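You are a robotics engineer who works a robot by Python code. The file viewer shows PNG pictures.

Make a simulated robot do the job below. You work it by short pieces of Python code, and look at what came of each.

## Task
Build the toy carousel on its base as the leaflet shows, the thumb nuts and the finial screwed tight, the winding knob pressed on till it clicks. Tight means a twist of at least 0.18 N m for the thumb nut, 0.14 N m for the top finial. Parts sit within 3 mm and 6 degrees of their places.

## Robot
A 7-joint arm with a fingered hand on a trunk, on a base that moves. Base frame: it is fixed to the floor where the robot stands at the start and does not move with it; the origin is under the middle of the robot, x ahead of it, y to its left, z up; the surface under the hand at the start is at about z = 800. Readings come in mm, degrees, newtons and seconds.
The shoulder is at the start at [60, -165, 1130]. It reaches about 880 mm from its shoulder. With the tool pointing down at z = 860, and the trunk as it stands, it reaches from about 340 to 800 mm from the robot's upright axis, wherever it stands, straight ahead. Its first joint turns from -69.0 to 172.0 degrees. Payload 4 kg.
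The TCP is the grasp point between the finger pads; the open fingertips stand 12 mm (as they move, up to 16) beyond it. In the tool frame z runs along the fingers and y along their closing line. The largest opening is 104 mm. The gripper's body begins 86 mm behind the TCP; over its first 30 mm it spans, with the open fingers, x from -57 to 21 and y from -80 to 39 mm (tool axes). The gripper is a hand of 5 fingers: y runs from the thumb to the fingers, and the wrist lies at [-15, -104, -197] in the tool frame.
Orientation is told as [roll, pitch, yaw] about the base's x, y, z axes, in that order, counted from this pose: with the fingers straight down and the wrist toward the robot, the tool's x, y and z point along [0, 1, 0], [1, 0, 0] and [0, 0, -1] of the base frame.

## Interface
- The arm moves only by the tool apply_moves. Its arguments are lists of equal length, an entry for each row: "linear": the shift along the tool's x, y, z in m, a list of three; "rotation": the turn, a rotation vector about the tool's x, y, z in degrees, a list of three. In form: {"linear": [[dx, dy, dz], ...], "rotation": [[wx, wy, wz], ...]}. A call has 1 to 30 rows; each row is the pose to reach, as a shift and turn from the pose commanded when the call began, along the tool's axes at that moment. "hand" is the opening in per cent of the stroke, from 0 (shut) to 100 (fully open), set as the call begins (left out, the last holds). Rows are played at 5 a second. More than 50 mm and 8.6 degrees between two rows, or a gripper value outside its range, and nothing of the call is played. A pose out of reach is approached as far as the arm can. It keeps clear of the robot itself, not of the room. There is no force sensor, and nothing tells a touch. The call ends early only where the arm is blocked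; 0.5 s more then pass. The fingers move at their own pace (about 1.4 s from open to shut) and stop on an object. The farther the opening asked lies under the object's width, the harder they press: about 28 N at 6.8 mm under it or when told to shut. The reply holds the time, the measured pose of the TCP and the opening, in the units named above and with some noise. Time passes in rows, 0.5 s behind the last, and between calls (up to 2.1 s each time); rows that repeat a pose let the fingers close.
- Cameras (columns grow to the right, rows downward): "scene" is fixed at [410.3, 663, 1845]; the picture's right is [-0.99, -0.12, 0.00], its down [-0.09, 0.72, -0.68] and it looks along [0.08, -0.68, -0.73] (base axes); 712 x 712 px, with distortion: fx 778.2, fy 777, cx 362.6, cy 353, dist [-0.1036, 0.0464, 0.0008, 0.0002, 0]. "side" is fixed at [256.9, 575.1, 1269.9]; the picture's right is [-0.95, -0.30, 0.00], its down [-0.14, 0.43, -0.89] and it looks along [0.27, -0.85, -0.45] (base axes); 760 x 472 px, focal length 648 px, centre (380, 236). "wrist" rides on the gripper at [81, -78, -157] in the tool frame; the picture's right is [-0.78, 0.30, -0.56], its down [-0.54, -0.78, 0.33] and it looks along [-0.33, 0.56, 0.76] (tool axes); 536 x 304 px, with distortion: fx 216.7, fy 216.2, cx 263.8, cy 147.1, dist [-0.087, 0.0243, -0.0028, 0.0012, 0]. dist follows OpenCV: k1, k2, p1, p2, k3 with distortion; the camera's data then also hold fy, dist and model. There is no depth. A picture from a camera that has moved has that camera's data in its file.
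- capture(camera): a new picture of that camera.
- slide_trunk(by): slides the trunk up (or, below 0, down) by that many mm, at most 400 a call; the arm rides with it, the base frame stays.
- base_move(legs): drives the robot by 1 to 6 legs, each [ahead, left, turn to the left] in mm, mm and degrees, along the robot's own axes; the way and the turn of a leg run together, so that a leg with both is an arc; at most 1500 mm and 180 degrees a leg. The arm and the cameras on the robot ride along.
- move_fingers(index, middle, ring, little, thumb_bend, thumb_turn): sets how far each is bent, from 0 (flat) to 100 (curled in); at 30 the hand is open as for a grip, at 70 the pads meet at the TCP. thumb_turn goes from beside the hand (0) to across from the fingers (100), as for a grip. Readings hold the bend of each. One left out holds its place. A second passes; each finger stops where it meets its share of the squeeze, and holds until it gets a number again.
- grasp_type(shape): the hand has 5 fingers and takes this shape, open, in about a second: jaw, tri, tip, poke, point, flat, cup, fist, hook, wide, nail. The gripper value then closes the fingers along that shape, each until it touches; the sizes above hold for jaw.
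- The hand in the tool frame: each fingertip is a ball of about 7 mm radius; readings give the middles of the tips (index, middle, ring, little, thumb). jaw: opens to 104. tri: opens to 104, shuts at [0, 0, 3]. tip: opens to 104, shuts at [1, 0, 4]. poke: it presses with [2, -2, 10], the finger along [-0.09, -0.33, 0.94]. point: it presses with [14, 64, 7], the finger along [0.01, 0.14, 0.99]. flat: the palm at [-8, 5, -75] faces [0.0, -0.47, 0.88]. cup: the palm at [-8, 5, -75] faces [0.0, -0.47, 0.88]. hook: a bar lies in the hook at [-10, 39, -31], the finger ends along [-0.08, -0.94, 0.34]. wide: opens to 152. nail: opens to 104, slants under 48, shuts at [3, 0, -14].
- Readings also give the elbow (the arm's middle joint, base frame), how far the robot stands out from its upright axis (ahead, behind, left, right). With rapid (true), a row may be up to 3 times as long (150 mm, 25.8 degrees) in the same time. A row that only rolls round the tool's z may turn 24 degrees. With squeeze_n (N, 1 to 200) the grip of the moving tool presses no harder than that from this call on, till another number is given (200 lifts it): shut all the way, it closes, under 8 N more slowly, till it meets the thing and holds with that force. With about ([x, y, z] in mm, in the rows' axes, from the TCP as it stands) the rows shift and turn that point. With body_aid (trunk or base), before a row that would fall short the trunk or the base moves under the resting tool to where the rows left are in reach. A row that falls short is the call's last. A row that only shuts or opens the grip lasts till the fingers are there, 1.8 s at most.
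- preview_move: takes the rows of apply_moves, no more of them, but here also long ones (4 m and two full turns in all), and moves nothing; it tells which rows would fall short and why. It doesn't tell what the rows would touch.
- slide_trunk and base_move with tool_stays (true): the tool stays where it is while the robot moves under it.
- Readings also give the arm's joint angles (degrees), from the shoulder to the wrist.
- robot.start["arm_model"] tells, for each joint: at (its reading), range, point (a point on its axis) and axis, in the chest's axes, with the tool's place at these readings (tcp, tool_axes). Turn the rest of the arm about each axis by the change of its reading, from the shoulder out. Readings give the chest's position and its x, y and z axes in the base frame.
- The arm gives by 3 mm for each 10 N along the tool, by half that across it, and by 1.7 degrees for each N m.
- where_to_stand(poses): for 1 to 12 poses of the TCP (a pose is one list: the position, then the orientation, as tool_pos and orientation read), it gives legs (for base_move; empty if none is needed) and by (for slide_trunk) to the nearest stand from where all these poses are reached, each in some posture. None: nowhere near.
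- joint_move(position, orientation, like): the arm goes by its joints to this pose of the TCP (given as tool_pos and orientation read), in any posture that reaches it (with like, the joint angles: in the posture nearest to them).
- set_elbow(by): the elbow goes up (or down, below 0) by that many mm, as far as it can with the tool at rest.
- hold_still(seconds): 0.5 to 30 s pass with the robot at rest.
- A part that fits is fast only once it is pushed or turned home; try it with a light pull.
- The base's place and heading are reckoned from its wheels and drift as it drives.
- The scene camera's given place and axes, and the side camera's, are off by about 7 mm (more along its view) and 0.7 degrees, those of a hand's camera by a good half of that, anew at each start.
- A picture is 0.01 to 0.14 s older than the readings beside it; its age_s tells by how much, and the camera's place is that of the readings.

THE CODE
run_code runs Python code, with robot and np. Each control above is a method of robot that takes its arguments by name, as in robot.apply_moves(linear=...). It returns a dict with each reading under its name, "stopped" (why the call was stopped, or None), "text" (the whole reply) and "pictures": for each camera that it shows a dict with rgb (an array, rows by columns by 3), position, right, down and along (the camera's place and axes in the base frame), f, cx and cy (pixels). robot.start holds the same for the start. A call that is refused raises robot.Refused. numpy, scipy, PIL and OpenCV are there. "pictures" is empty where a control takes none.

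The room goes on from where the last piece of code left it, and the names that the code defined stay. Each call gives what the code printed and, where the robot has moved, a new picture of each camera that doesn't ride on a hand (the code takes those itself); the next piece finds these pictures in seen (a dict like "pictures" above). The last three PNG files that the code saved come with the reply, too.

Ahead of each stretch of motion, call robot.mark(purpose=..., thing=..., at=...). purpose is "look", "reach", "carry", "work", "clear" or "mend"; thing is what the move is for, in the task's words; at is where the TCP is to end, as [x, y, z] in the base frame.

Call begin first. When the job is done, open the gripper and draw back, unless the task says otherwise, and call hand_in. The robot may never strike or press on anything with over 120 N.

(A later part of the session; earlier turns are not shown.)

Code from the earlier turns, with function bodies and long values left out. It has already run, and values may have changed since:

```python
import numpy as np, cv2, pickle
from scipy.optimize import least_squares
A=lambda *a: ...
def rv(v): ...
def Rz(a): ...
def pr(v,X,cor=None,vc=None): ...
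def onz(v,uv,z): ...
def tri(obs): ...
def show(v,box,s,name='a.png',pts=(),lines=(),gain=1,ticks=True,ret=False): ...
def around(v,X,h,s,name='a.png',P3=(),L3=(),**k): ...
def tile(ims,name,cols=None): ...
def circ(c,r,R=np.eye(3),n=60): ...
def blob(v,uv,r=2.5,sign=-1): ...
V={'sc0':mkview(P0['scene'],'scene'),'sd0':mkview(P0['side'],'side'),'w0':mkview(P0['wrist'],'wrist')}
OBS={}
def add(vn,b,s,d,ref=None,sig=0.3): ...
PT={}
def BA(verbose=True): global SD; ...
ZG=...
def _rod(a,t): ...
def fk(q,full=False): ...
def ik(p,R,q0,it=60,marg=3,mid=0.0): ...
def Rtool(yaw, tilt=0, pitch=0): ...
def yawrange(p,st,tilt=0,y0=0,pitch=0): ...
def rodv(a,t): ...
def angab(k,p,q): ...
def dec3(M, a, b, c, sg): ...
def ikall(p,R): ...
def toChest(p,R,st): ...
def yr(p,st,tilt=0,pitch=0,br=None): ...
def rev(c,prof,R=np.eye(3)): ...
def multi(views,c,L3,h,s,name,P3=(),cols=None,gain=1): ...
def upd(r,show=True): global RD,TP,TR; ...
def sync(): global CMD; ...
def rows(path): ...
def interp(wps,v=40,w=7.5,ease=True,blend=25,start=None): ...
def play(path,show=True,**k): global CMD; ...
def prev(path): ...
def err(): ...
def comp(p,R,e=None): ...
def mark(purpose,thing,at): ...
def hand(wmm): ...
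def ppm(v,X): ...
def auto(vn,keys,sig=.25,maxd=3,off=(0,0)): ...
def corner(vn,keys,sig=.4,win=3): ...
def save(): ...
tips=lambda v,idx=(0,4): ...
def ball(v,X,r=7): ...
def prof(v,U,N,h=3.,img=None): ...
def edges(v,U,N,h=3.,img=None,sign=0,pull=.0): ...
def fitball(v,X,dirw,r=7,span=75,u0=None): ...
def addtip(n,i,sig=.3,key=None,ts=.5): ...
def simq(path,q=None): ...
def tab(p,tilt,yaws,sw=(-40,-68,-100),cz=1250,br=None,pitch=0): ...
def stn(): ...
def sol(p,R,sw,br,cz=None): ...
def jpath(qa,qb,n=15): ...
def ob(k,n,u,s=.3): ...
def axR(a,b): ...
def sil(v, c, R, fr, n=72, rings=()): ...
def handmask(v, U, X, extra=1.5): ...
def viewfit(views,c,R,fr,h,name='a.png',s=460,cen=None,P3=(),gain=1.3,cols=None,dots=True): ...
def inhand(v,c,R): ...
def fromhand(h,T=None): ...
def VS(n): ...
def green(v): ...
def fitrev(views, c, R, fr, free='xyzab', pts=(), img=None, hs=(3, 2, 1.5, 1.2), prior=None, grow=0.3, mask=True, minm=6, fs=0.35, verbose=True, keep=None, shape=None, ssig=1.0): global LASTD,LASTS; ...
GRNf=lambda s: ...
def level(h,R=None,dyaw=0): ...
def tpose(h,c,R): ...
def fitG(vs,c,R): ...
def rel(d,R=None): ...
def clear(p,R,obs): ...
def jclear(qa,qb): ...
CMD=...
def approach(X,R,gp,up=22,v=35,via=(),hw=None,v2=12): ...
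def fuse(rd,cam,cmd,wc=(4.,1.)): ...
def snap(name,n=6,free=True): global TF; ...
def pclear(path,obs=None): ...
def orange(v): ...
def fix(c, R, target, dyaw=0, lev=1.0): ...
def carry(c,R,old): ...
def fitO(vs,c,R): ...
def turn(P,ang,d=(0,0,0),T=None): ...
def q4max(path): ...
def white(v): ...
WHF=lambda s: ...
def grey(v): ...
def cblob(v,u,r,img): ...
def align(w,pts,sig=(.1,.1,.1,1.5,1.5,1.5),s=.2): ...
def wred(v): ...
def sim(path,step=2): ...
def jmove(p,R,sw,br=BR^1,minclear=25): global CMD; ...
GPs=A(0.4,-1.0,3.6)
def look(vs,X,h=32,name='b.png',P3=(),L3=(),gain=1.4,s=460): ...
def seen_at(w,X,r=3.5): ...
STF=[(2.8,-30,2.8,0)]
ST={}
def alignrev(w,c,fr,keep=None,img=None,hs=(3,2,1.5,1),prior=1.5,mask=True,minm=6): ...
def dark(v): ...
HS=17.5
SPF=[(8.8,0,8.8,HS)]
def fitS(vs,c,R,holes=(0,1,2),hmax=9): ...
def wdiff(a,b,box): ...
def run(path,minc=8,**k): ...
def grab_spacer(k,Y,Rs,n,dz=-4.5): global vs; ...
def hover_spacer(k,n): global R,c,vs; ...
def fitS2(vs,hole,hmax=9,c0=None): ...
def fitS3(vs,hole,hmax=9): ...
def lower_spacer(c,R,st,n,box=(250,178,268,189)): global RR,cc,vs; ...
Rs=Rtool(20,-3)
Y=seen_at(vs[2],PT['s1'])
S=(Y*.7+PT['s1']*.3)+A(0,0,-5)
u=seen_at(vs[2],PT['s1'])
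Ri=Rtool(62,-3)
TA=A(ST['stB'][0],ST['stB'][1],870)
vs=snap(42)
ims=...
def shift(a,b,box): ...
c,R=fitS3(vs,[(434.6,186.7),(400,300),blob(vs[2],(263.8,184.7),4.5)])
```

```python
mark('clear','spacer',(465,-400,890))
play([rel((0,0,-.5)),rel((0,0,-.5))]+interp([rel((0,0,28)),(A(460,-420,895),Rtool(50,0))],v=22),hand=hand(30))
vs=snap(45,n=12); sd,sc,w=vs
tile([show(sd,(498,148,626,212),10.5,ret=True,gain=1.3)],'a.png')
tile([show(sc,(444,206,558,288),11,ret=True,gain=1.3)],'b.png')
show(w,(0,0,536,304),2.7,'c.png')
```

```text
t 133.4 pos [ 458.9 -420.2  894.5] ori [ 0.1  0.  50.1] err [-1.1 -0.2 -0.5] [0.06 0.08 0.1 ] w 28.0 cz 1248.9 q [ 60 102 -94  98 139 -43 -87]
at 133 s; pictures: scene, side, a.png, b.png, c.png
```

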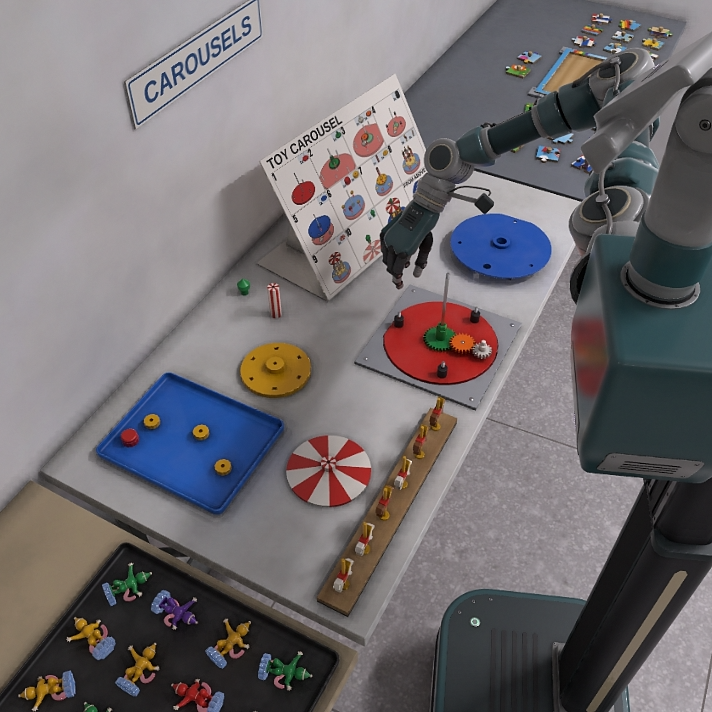

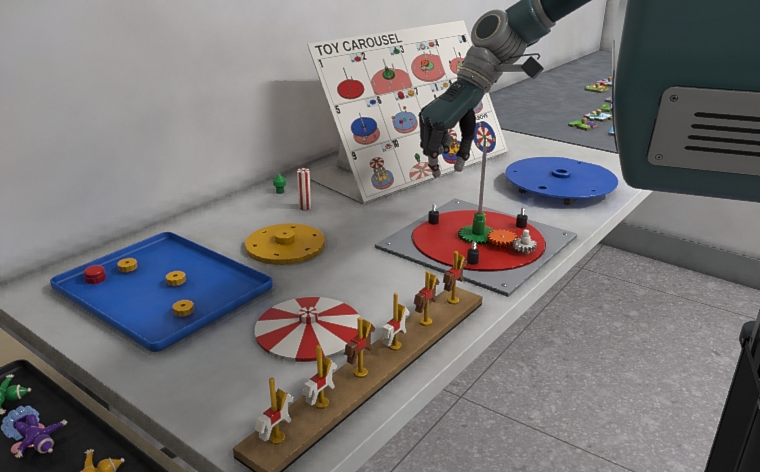

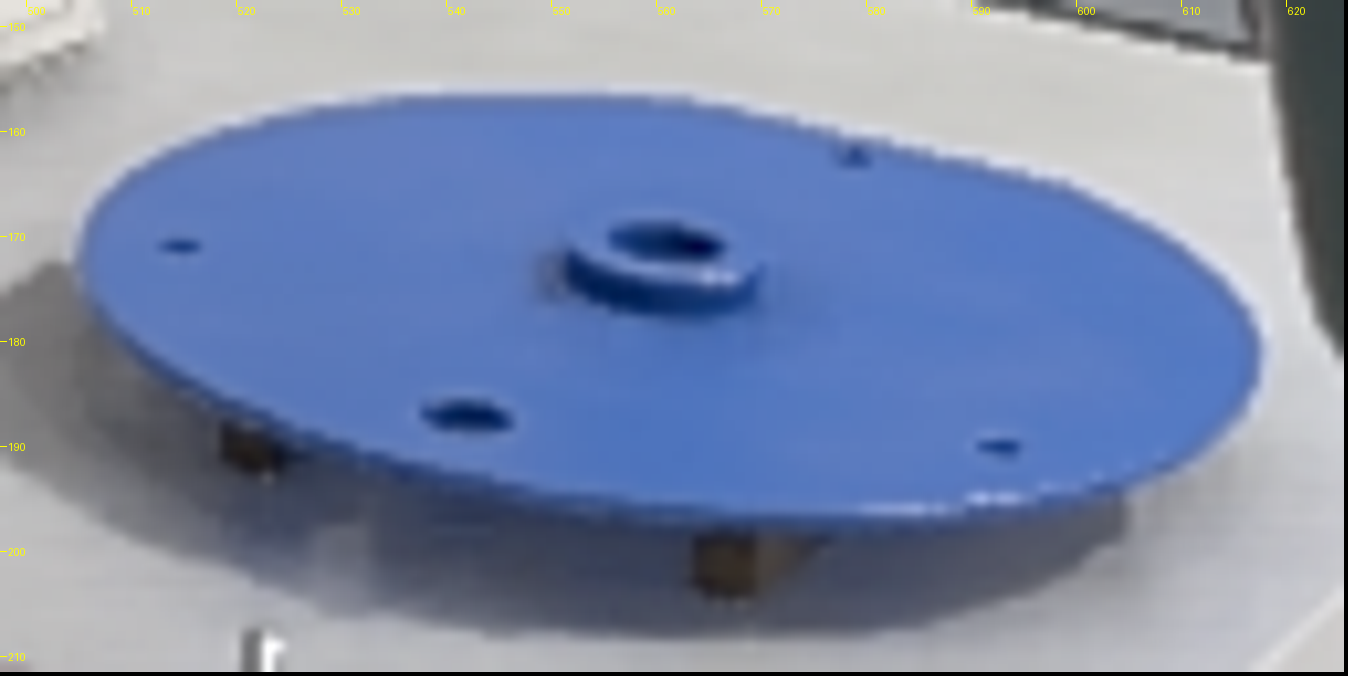

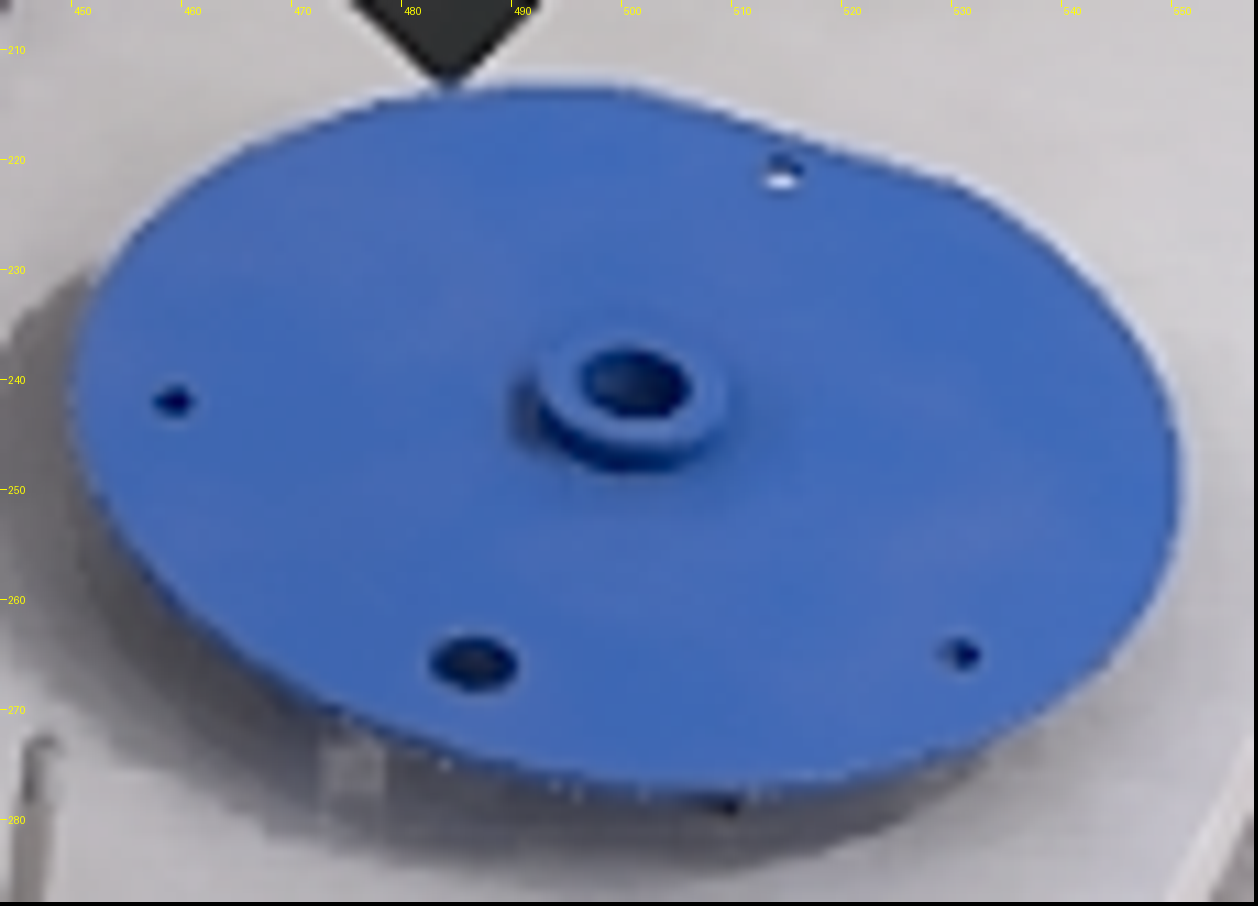

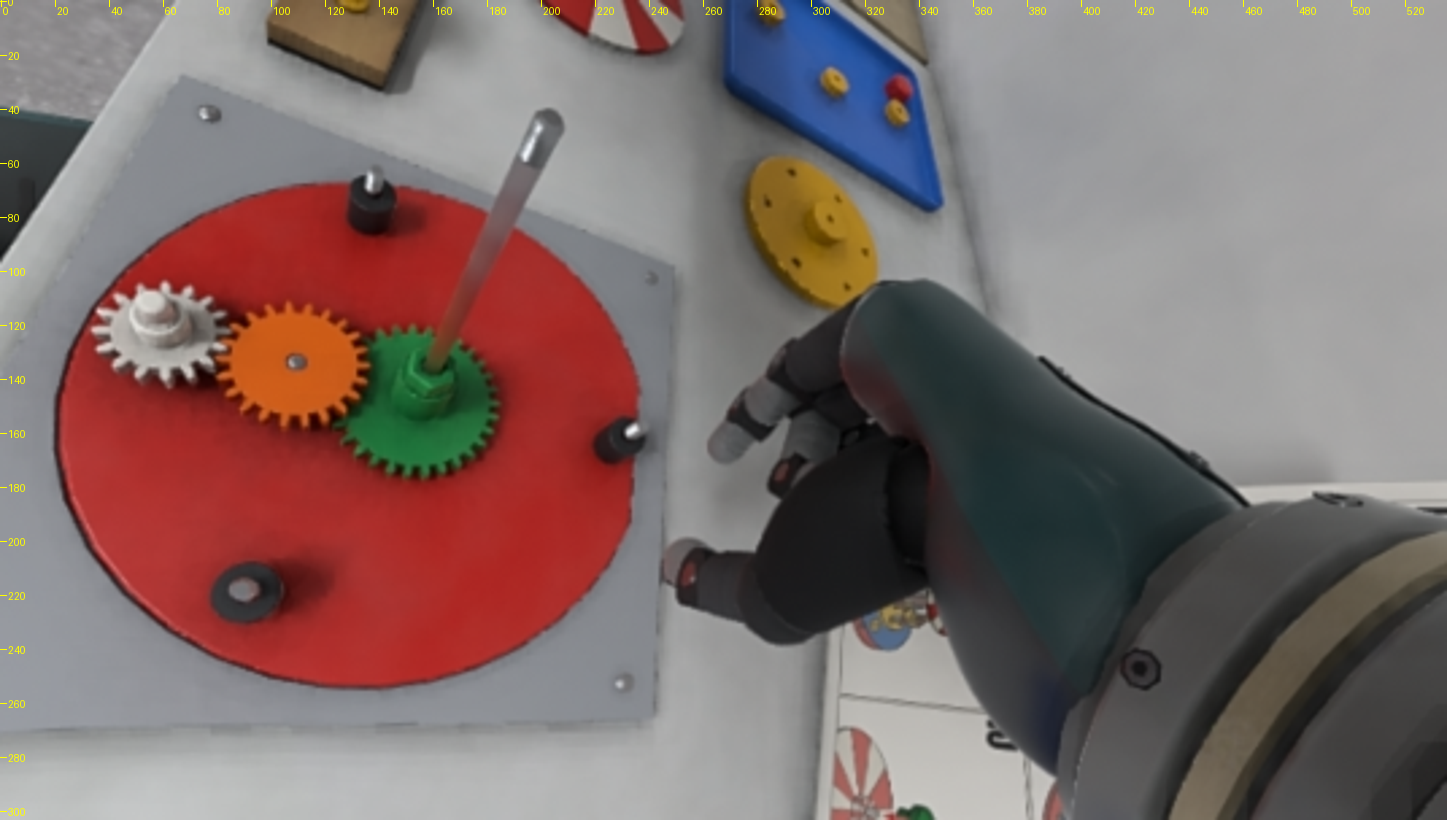

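```python
DK={}
for k,a,b,r in [('a',(514.5,171),(459.3,242),3),('b',(578.8,162.2),(514.6,221.1),0),('c',(592.7,190),(530.8,265),3),('big',(542,187.2),(486.6,265.9),5.5),('hub',(561,170.4),(501.3,240.4),7)]:
    ua,ub=(blob(sd,a,r),blob(sc,b,r)) if r and k!='hub' else (A(a),A(b))
    X,e=tri([(sd,ua),(sc,ub)]); DK[k]=X; print(k,X,e)
zt=np.mean([DK[k][2] for k in ('a','b','c','big')])
DKz={k:onz(sc,pr(sc,X),zt if k!='hub' else X[2]) for k,X in DK.items()}
for k,X in DKz.items(): d=X-DKz['hub']; print(k,X,np.hypot(*d[:2]),np.degrees(np.arctan2(d[1],d[0])))
C=DKz['hub']*A(1,1,0)
L=[circ(C+A(0,0,zt),103),circ(C+A(0,0,zt-3),103),circ(C+A(0,0,zt),17),circ(C+A(0,0,DKz['hub'][2]),17),circ(C+A(0,0,DKz['hub'][2]),10)]
show(sd,(498,148,626,212),10.5,'a.png',lines=[pr(sd,l) for l in L],gain=1.3)
tile([around(v,C+A(0,0,zt+3),14,24,ret=True,L3=L[2:],gain=1.3) for v in (sd,sc)],'b.png')
w36=V['w36']; show(w36,(250,250,380,304),9,'c.png',lines=[pr(w36,l) for l in L],pts=[pr(w36,X) for X in DKz.values()])
```

```text
a [ 365.96 -622.06  825.98] [ 0.21 -0.04 -0.22  0.06]
b [ 250.52 -709.23  826.64] [ 0.01 -0.   -0.01  0.  ]
c [ 219.46 -567.89  826.18] [ 0.17 -0.03 -0.19  0.03]
big [ 308.13 -553.09  826.2 ] [-0.02  0.    0.02 -0.  ]
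hub [ 280.46 -627.68  835.23] [ 0.18 -0.03 -0.2   0.04]
a [ 365.98 -621.72  826.25] 85.71957993052074 3.9863510847094163
b [ 250.46 -709.76  826.25] 87.39514201285648 -110.08112770805648
c [ 219.48 -567.8   826.25] 85.47013250508265 135.525759685803
big [ 308.14 -553.04  826.25] 79.60377094595988 69.6556023972431
hub [ 280.46 -627.68  835.23] 0.0 0.0
at 133 s; pictures: a.png, b.png, c.png
```

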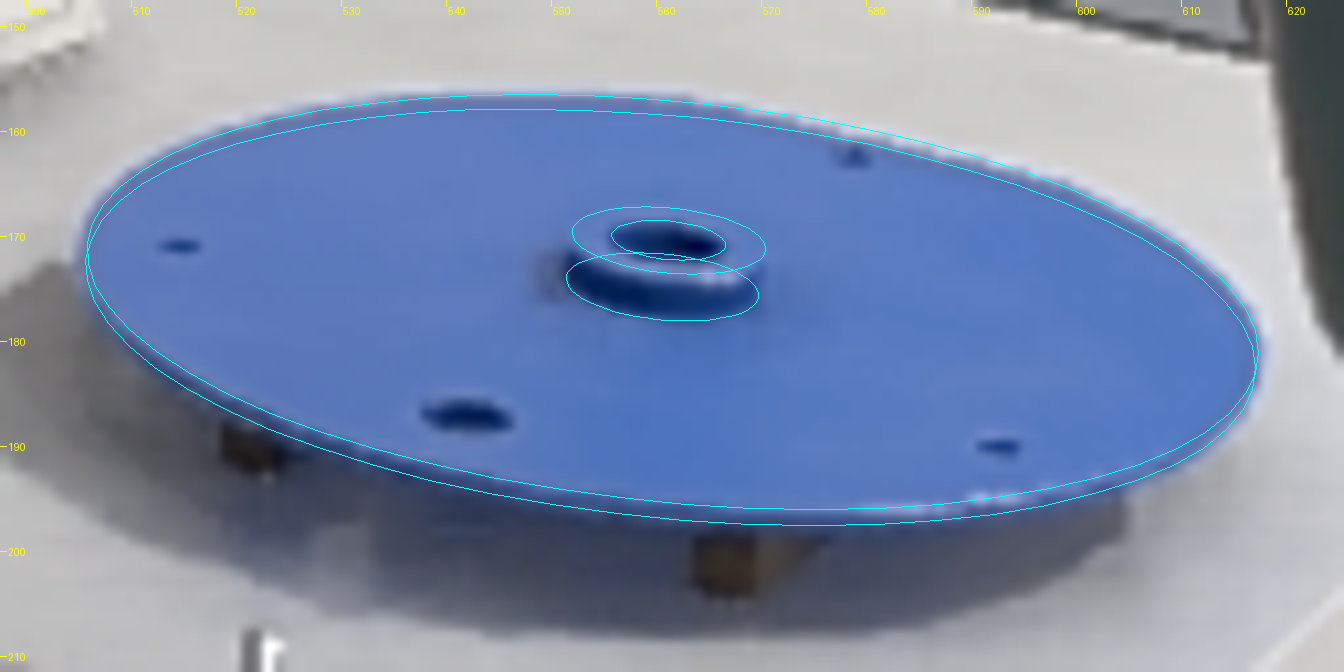

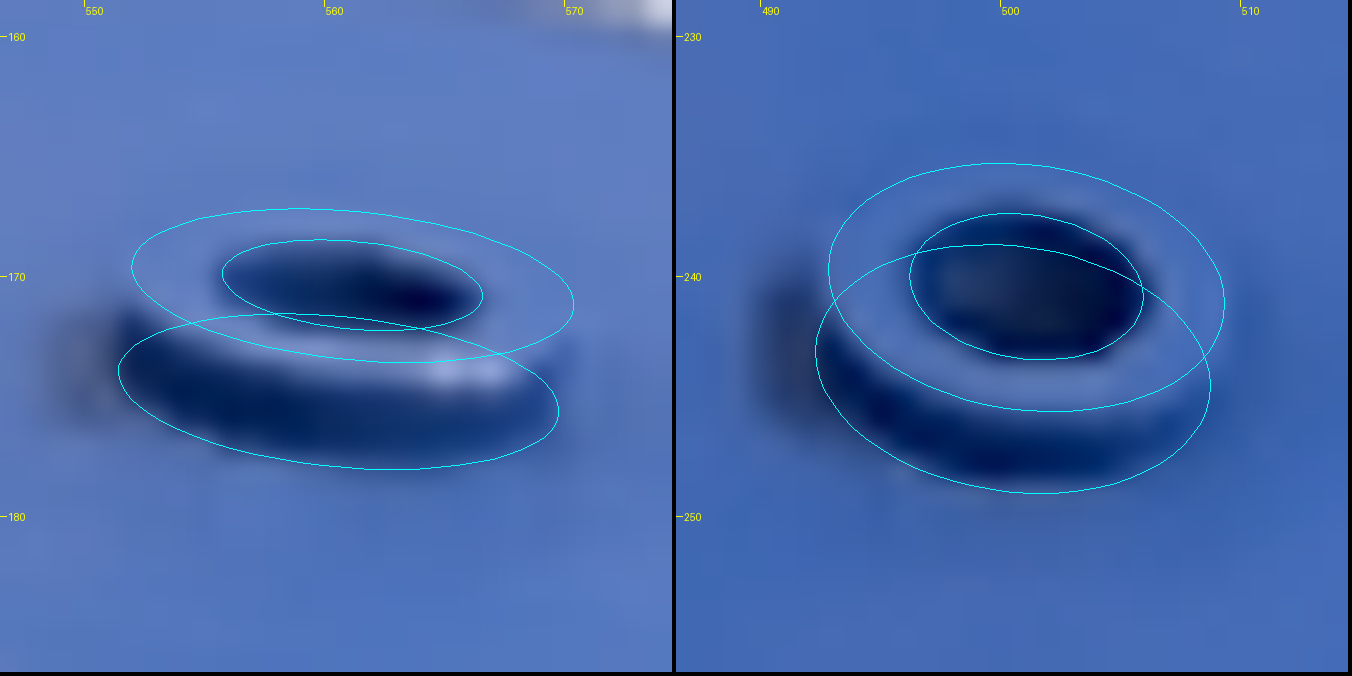

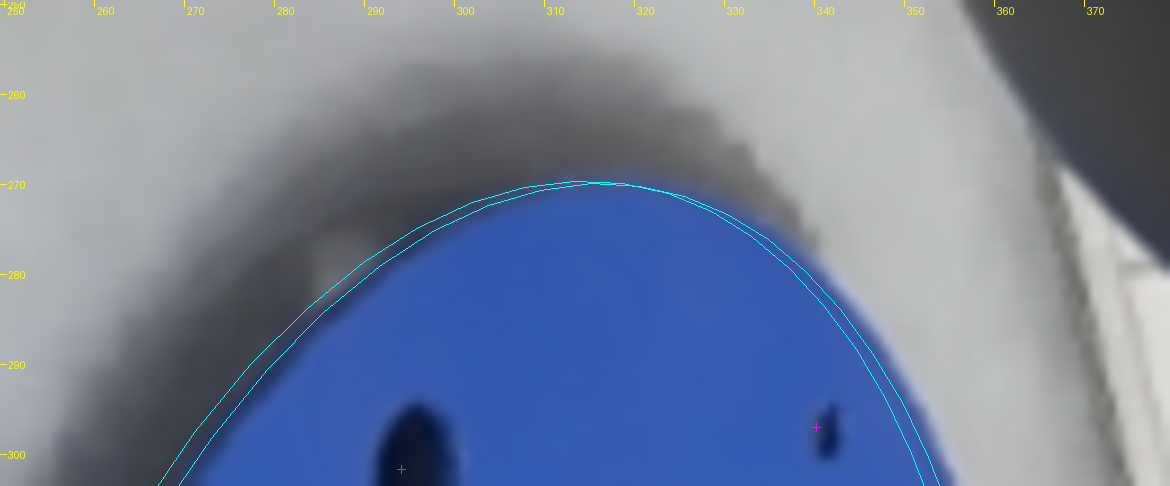

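```python
w=V['w45']; print([(k,pr(w,X)) for k,X in [('idl',PT['idl']),('wt',PT['pin']+A(0,0,23)),('tip',PT['tip']),('A',ST['stA']),('B',ST['stB']),('C',ST['stC'])]])
tile([around(w,X,12,11,ret=True,P3=[X]) for X in [PT['idl'],PT['pin']+A(0,0,23),PT['tip'],ST['stA'],ST['stB'],ST['stC']]],'a.png',3)
Rd=Rtool(-65,23); GPd=A(0.3,-1.0,3.2); D0=A(DKz['hub'][0],DKz['hub'][1],zt+7.8)
path=interp([(A(400,-500,910),Rtool(10,8)),(D0+A(10,20,65),Rtool(-55,23)),(D0-Rd@GPd+A(0,0,24),Rd)],v=35,w=8.2)
mark('reach','blue deck',D0)
run(path,hand=hand(50)); vs=snap(46); w=vs[2]
show(w,(0,0,536,304),2.7,'c.png',lines=[pr(w,l) for l in L],pts=[pr(w,X) for X in DKz.values()])
```

```text
[('idl', array([107.75, 132.64])), ('wt', array([ 53.67, 110.61])), ('tip', array([200.62,  42.74])), ('A', array([137.44,  62.36])), ('B', array([236.11, 156.52])), ('C', array([ 87.71, 216.01]))]
end q [  81  126 -129   90  163   -3  -33] min margins [89 18 18 47  1 73 86] elbow-axle 411 elbow end [  -1.81 -411.09 1266.07] err 0.0 {'leaf': 139, 'axle': 83, 'horse': 264}
t 137.8 pos [ 279.9 -630.7  859.7] ori [ 23.   -0.1 -64.9] err [ 0.4  -1.47 -1.18] [-0.09 -0.04  0.1 ] w 49.1 cz 1251.4 q [  83  127 -130   90  144   -3  -16]
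at 138 s; pictures: scene, side, a.png, c.png
```

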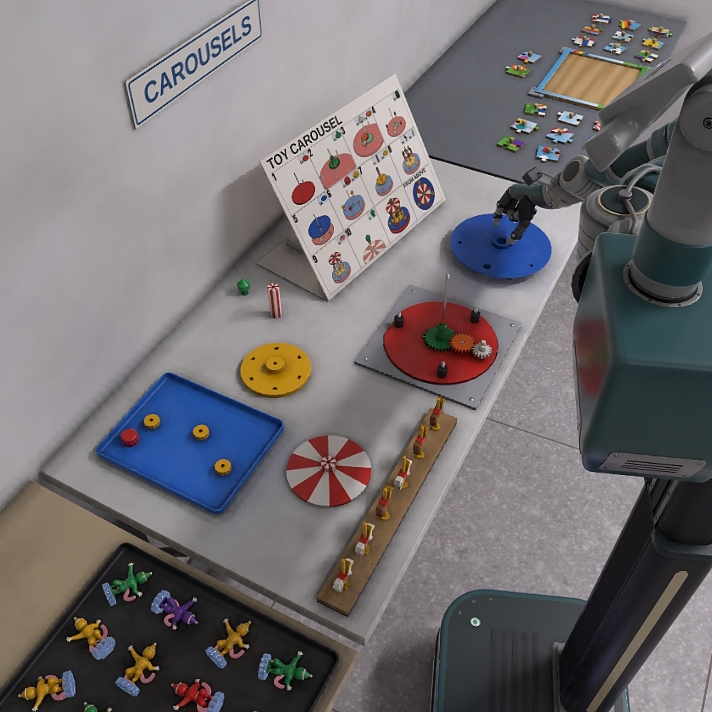

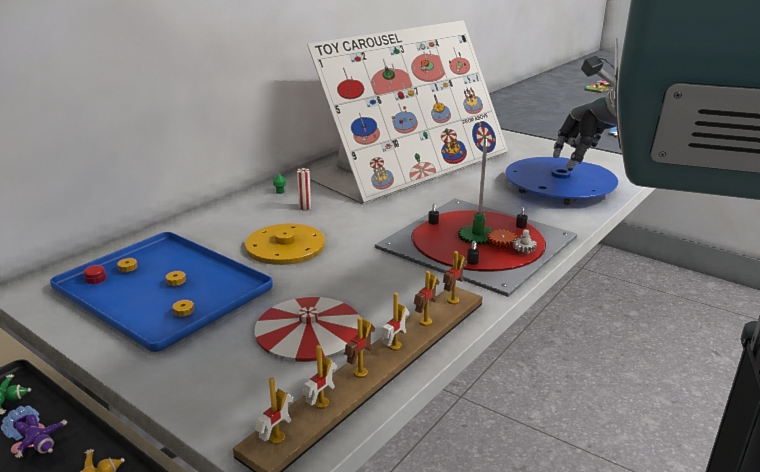

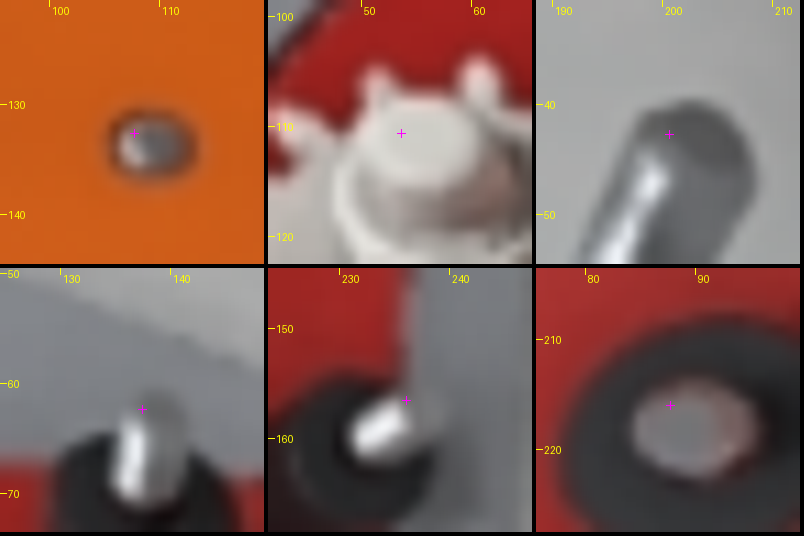

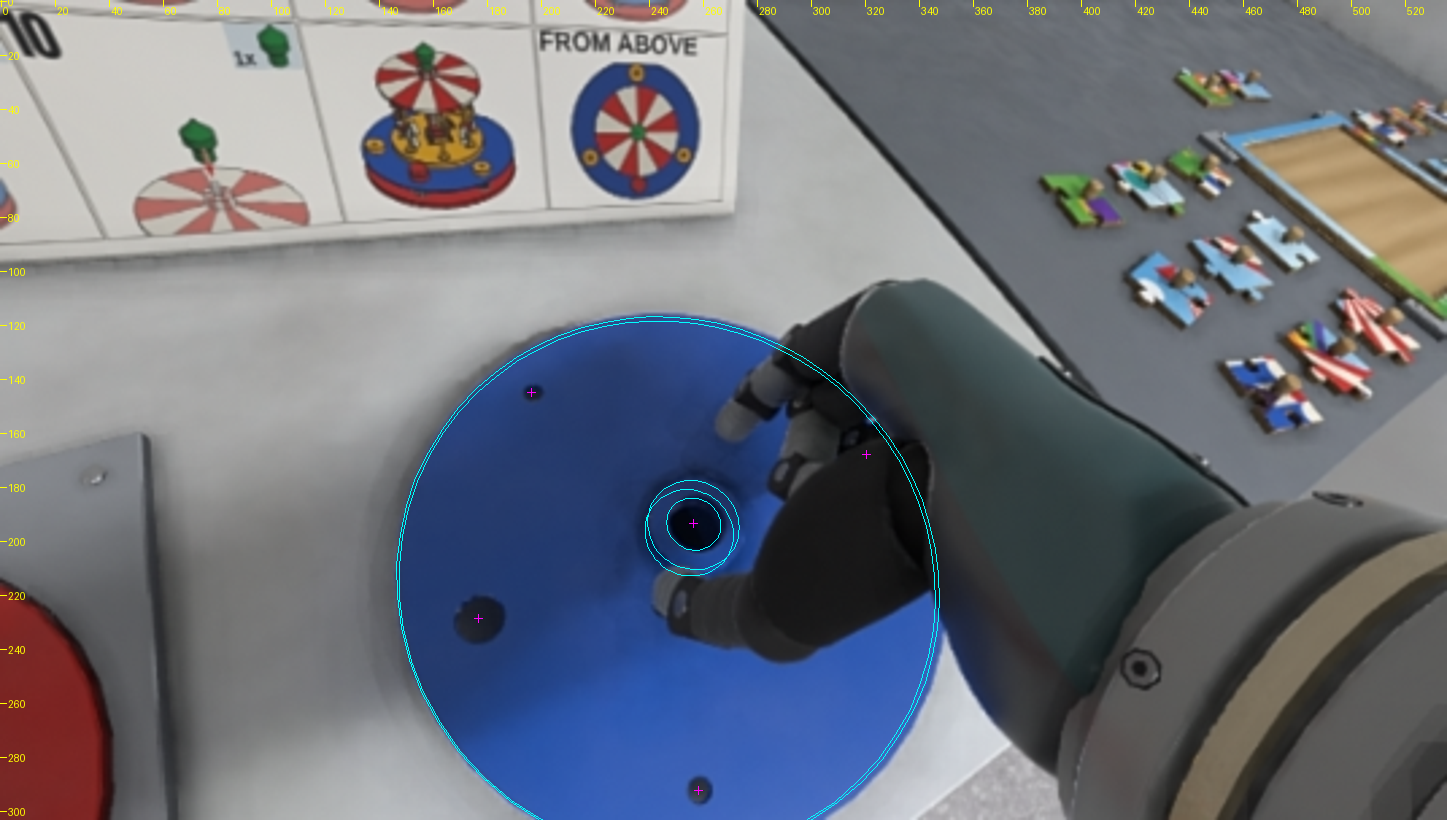

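```python
ob('idl','w45',(109.4,133.6),.3); ob('stC','w45',(89.0,218.0),.4); ob('stA','w45',(138.9,63),.5); ob('stB','w45',(237.3,157.3),.5); ob('tip','w45',(203,42.8),.8)
for k in ['dk1','dkbig']: OBS.pop(k); PT.pop(k)
ZG.append(['Da','Db','Dc','Dbig'])
sd,sc=V['sd45'],V['sc45']
for k,a,b,r,rw in [('a',(514.5,171),(459.3,242),3,4.5),('b',(578.8,162.2),(514.6,221.1),0,0),('c',(592.7,190),(530.8,265),3,6),('big',(542,187.2),(486.6,265.9),5.5,10.5),('hub',(561,170.4),(501.3,240.4),7,11)]:
    ua,ub=(blob(sd,a,r),blob(sc,b,r)) if r and k!='hub' else (A(a),A(b))
    ob('D'+k,'sd45',ua,.3); ob('D'+k,'sc45',ub,.3)
    if rw: u=blob(w,pr(w,DKz[k]),rw); print(k,u-pr(w,DKz[k])); ob('D'+k,'w46',u,.25)
BA(); print(V['w46']['R']@V['w46']['vc'][3:],V['w45']['R']@V['w45']['vc'][3:])
for k in ['Da','Db','Dc','Dbig','Dhub']: d=PT[k]-PT['Dhub']; print(k,PT[k],np.hypot(*d[:2]),np.degrees(np.arctan2(d[1],d[0])))
for k in ['tip','stA','stB','stC','idl','pin']: d=PT[k]-PT['tip']; print(k,PT[k],np.hypot(*d[:2]),np.degrees(np.arctan2(d[1],d[0])))
zt=PT['Da'][2]; D0=A(PT['Dhub'][0],PT['Dhub'][1],zt+7.3)
off=(w['T'][0]+w['R']@w['vc'][3:])-CMD[0]; print('hand minus cmd',off)
AXY=PT['tip']*A(1,1,0); Rd2=Rtool(25,23)
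path=interp([(D0-Rd@GPd,Rd),(D0+A(0,0,50),Rd),(A(330,-520,990),Rtool(-25,23)),(AXY+A(0,0,1010),Rd2),(AXY+A(0,0,842),Rd2)],v=35,w=8); sim(path); prev(path[:30])
```

```text
a [0.79 0.44]
c [0.61 0.09]
big [1.09 0.49]
hub [0.44 1.15]
rms px 0.2466100337640041 n 546 chi 0.2296456434668955
scene [-0.12  0.   -0.15  2.27 -0.82  6.  ] +- [0.08 0.07 0.05 1.78 1.89 1.39]
side [ 0.11 -0.17 -0.16  0.47 -2.51 -8.55] +- [0.07 0.07 0.05 1.18 1.23 0.93]
wrist [-0.18 -0.28  0.21 -0.34  1.17 -1.92] +- [0.07 0.07 0.06 0.35 0.33 0.52]
outl [('org_old', 'w5', np.float64(0.95))]
[ 0.38 -0.07  0.17] [-0.65  0.64 -0.36]
Da [ 365.97 -622.26  825.84] 86.01037507527025 3.3588076947732777
Db [ 250.36 -710.48  825.85] 88.33912181898187 -109.67684299846877
Dc [ 219.51 -568.22  825.84] 84.63242019934636 135.7296219430022
Dbig [ 307.97 -553.51  825.84] 78.87547222126705 69.31642213919211
Dhub [ 280.11 -627.3   835.24] 0.0 0.0
tip [ 389.35 -350.18  973.01] 0.0 0.0
stA [ 382.23 -264.51  842.27] 85.96347161677488 94.74503156288881
stB [ 470.18 -379.46  842.21] 85.96934559134817 -19.9124337057112
stC [ 328.4  -410.57  842.19] 85.79844838100132 -135.26492631797365
idl [ 349.69 -335.38  824.7 ] 42.32872613422648 159.54185740625925
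pin [ 313.4  -322.27  821.74] 80.91646564876581 159.82127562658937
hand minus cmd [ 0.26 -0.48 -0.27]
end q [  85  106 -131  102  146  -36  -70] min margins [ 83  13  14  29  18  61 102] elbow-axle 406 elbow end [ 106.43 -458.83 1243.82] err 0.0 {'leaf': 164, 'axle': -14, 'horse': 184}
every row is in reach
fingertips at the last pose, as now bent (base frame): [[418.0, -335.0, 838.0], [397.0, -376.0, 882.0], [402.0, -394.0, 883.0], [407.0, -406.0, 884.0], [359.0, -363.0, 839.0]]
at 138 s; pictures: scene, side
```

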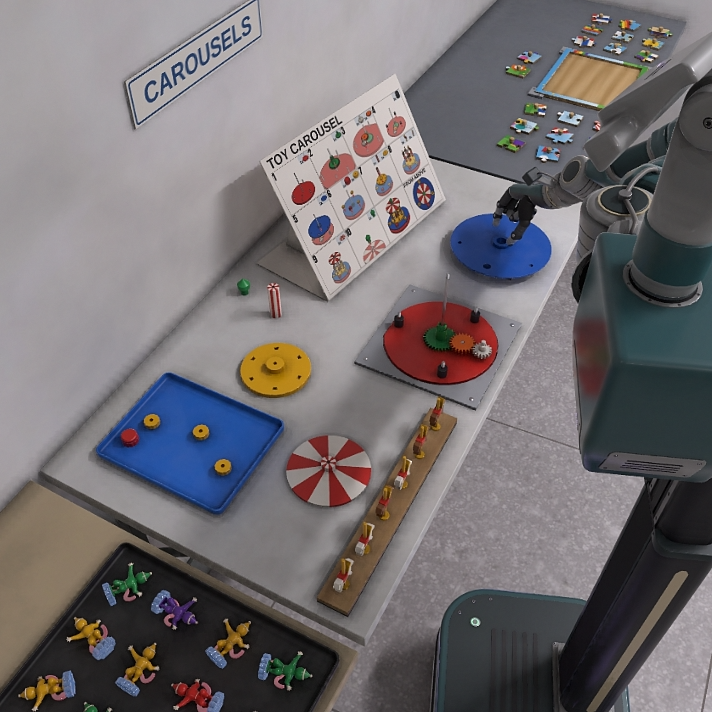

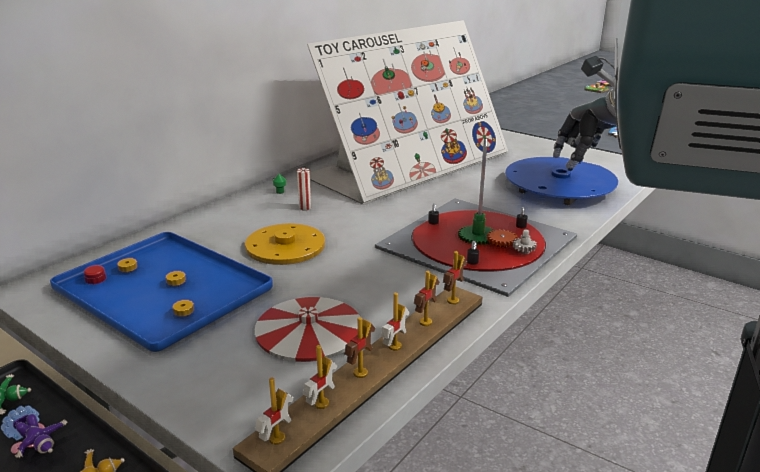

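```python
pol=lambda r,a,z=0: A(r*np.cos(np.radians(a)),r*np.sin(np.radians(a)),z)
DH=dict(a=pol(86,-65),c=pol(86,65),b=pol(86,180),big=pol(80.4,0),hub=A(0,0,8.4))
def fitdeck(obs,c,R,prior=None):
    def f(x):
        RR=rv(x[3:])@R; r=[(pr(v,c+x[:3]+RR@DH[k])-u)/s for v,k,u,s in obs]
        return np.concatenate(r+([x/A(prior)] if prior else []))
    s=least_squares(f,np.zeros(6),loss='soft_l1',f_scale=2); c2=c+s.x[:3]; R2=rv(s.x[3:])@R
    print('deck',c2,'tilt',np.degrees(R2[:2,2]),'yaw',round(np.degrees(np.arctan2(R2[1,0],R2[0,0])),2),'sd',np.sqrt(np.diag(np.linalg.inv(s.jac.T@s.jac))),'res',[(v['cam'][:2],k,np.round(pr(v,c2+R2@DH[k])-u,1).tolist()) for v,k,u,_ in obs])
    return c2,R2
cD,RDk=fitdeck([(V[n],k,u,s) for k in DH for n,(u,s) in OBS['D'+k].items()],A(280,-628,826),Rz(69.6))
Rd=Rtool(-65,23,1.6); D0=A(cD[0],cD[1],cD[2]+7.3)-off*A(1,1,1)
play([(D0-Rd@GPd+A(0,0,z),Rd) for z in (16,7,3,1,0)],hand=hand(44))
vs=snap(47,free=False); look(vs,D0,h=36,L3=[circ(cD+A(0,0,8.4),17),circ(cD,17)])
```

```text
deck [ 280.17 -629.01  825.99] tilt [-0.04  0.17] yaw 69.8 sd [0.13 0.14 0.23 0.22 0.23 0.11] res [('si', 'a', [0.2, -0.1]), ('sc', 'a', [-0.2, 0.1]), ('wr', 'a', [-0.3, 0.2]), ('si', 'c', [-0.0, 0.1]), ('sc', 'c', [-0.3, 0.1]), ('wr', 'c', [-0.2, 0.2]), ('si', 'b', [-0.1, 0.1]), ('sc', 'b', [-0.0, 0.0]), ('si', 'big', [0.0, 0.1]), ('sc', 'big', [0.1, -0.0]), ('wr', 'big', [0.0, -0.0]), ('si', 'hub', [0.3, 0.1]), ('sc', 'hub', [-0.1, -0.0]), ('wr', 'hub', [0.9, -1.0])]
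t 139.1 pos [ 277.4 -630.4  838.9] ori [ 23.2  -1.4 -65.1] err [-1.52 -0.39  2.48] [ 0.27 -0.1  -0.09] w 43.9 cz 1252.0 q [  90  128 -135   88  142   -2  -18]
at 139 s; pictures: scene, side, b.png
```

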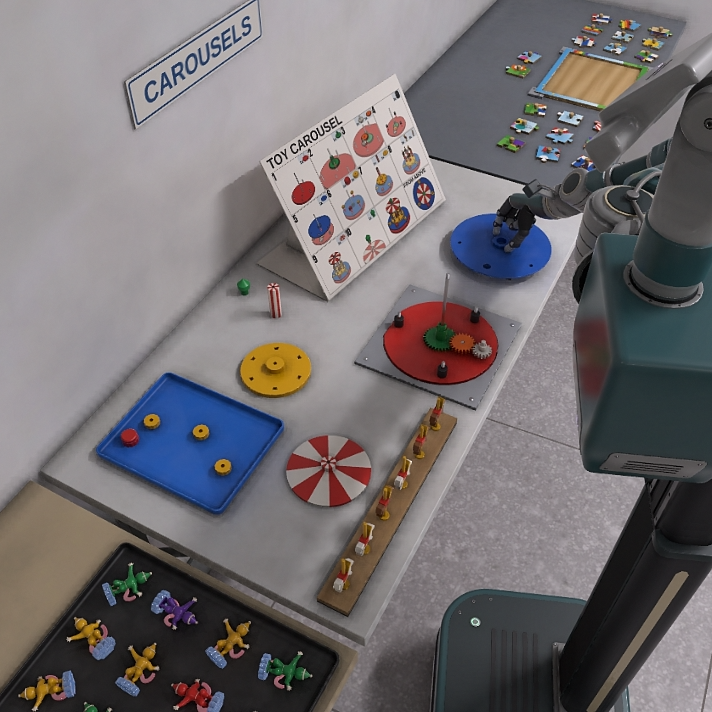

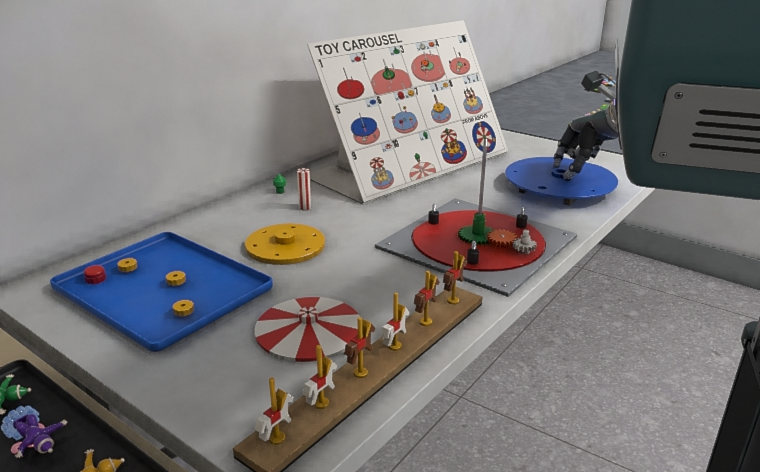

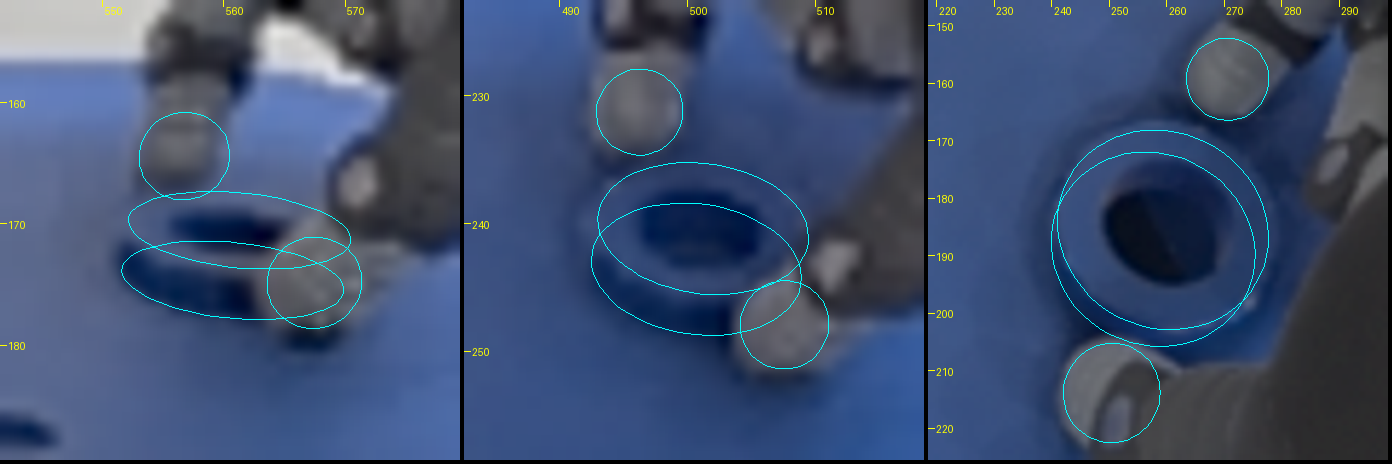

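```python
w=vs[2]
def deckpts(w,c,R,keys=('a','c','big')):
    out=[]
    for k in keys:
        X=c+R@DH[k]; r={'big':8,'hub':10}.get(k,3.7)*ppm(w,X)+1.3; out.append((k,blob(w,blob(w,pr(w,X),r+1),r)))
    return out
pts=deckpts(w,cD,RDk); align(w,[(cD+RDk@DH[k],u) for k,u in pts],sig=(.1,.1,.1,2,2,2))
Tt=w['T'][0]+w['R']@w['vc'][3:]; print('true-cmd',Tt-CMD[0],'tips above deck',[(Tt+w['T'][1]@w['tips'][i]-cD) for i in (0,4)],w['tips'][[0,4]])
show(w,(130,100,360,304),5.5,'a.png',pts=[u for k,u in pts],gain=1.5)
tile([around(v,D0,20,17,ret=True,gain=1.5) for v in vs[:2]],'b.png')
```

```text
align [-0.08  1.26  0.3 ] [ 0.02 -0.01 -0.  ] res [-0.2  -0.06 -0.08  0.1   0.24 -0.06]
true-cmd [-1.56  0.74  3.15] tips above deck [array([ 10.46, -25.84,  10.24]), array([-12.78,  27.13,  10.91])] [[ -0.4  28.7   4.2]
 [  1.5 -29.1   2.8]]
at 139 s; pictures: a.png, b.png
```

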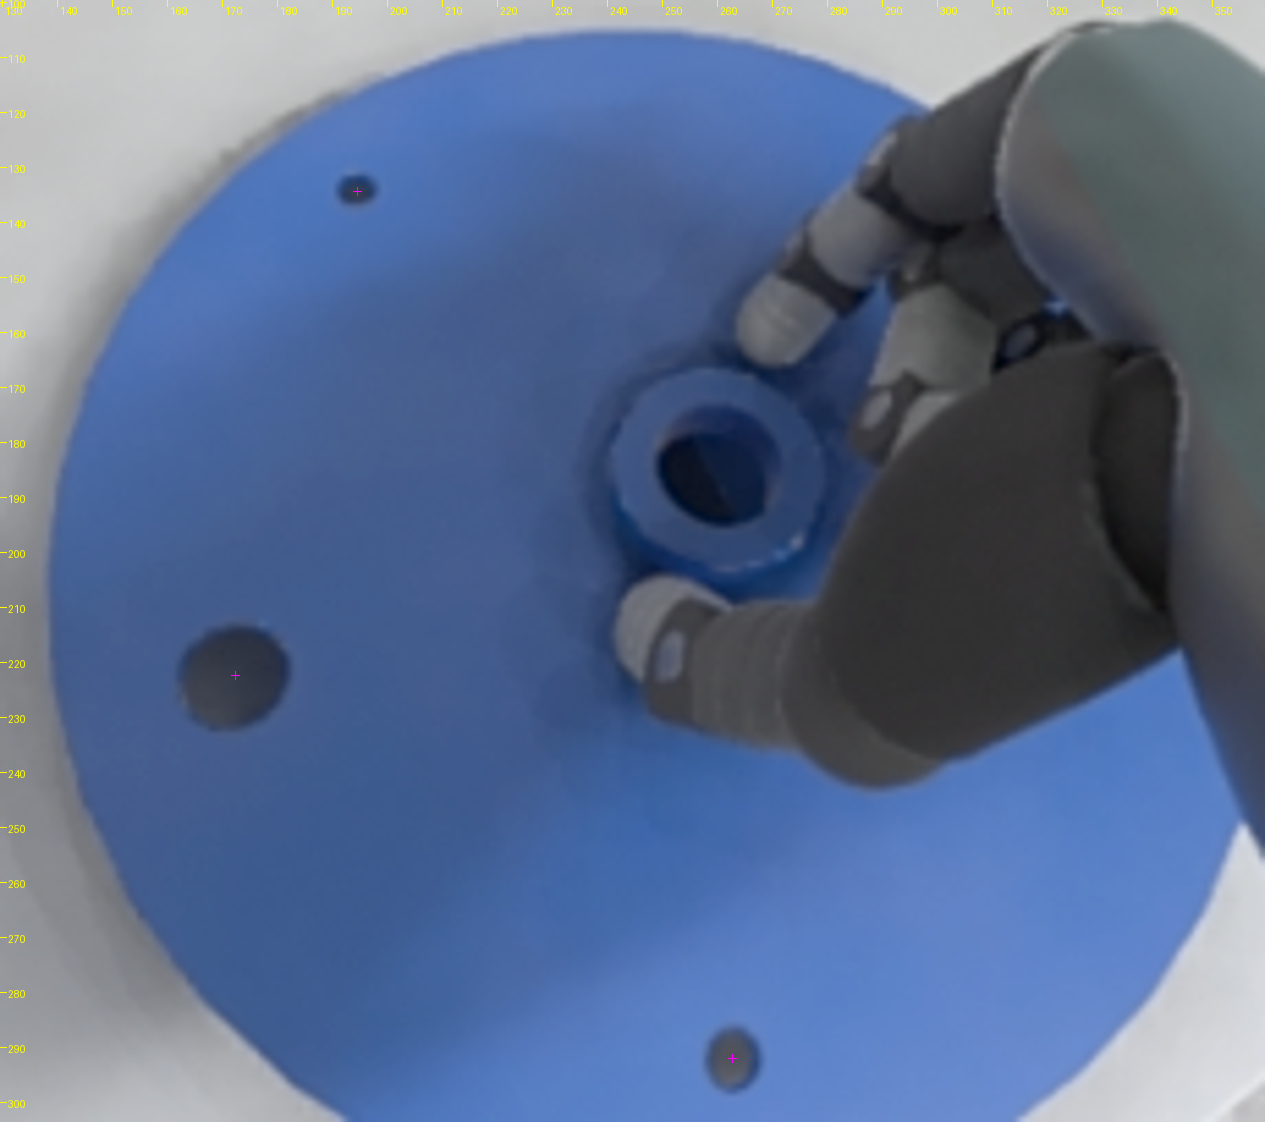

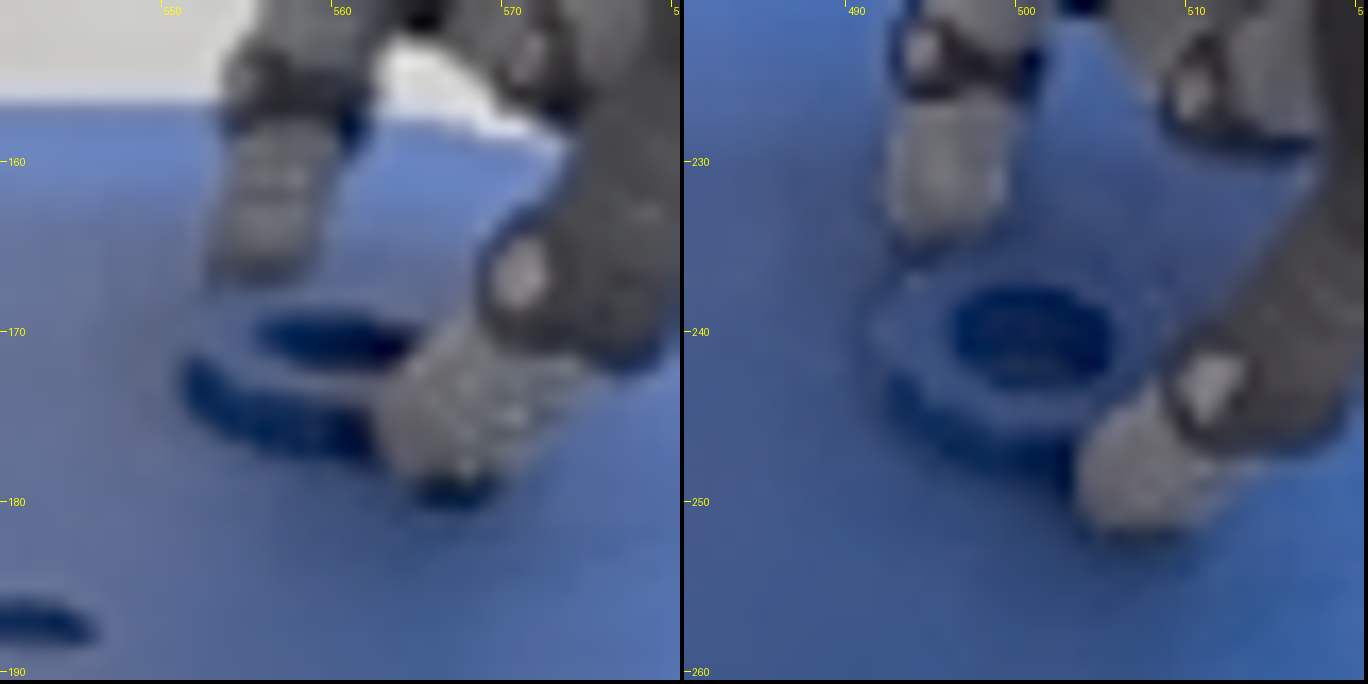

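```python
play([CMD],hand=0,squeeze_n=18); print(RD['fingertips'])
vs=snap(48,free=False); wA=vs[2]
mark('carry','blue deck',(AXY[0],AXY[1],843))
play([rel((0,0,z)) for z in (2,5,8,11,11,11)]); print(RD['fingertips'])
vs=snap(49); wB=vs[2]
ims=[show(v,(225,145,300,230),6,ret=True,gain=1.5) for v in (w,wA,wB)]+[around(V[n],D0,38,6,ret=True,gain=1.3) for n in ('sd47','sd48','sd49')]
tile(ims,'a.png',3)
for v in (w,wA,wB): print([(k,np.round(blob(v,blob(v,u,r+1),r),1)) for (k,u),r in zip(pts,(5,7,11.5))])
```

```text
t 140.2 pos [ 278.3 -630.   839.9] ori [ 23.1  -1.1 -65.1] err [-0.62  0.01  3.48] [ 0.5   0.12 -0.1 ] w 34.6 cz 1251.9 q [  90  128 -135   88  142   -3  -18] 
[[1.6, 26.5, 4.4], [-9.5, -3.7, -47.3], [-26.0, -6.7, -55.5], [-36.2, -8.7, -62.1], [1.7, -22.9, 4.6]]
t 141.9 pos [ 278.1 -628.9  846.9] ori [ 23.1  -1.4 -65.1] err [-0.82  1.11 -0.52] [ 0.22 -0.01 -0.1 ] w 24.9 cz 1251.8 q [  88  128 -133   89  142   -2  -17] 
[[-0.2, 19.5, 3.1], [-8.9, -2.9, -58.5], [-25.1, -5.1, -64.6], [-37.0, -5.9, -69.4], [0.5, -13.4, 1.4]]
[('a', array([194.4, 134.3])), ('c', array([262.7, 292. ])), ('big', array([172.4, 222.4]))]
[('a', array([195.6, 132.9])), ('c', array([263.4, 289.7])), ('big', array([173.6, 220.4]))]
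[('a', array([197. , 137.7])), ('c', array([265.8, 289.8])), ('big', array([177.1, 224.1]))]
at 142 s; pictures: scene, side, a.png
```

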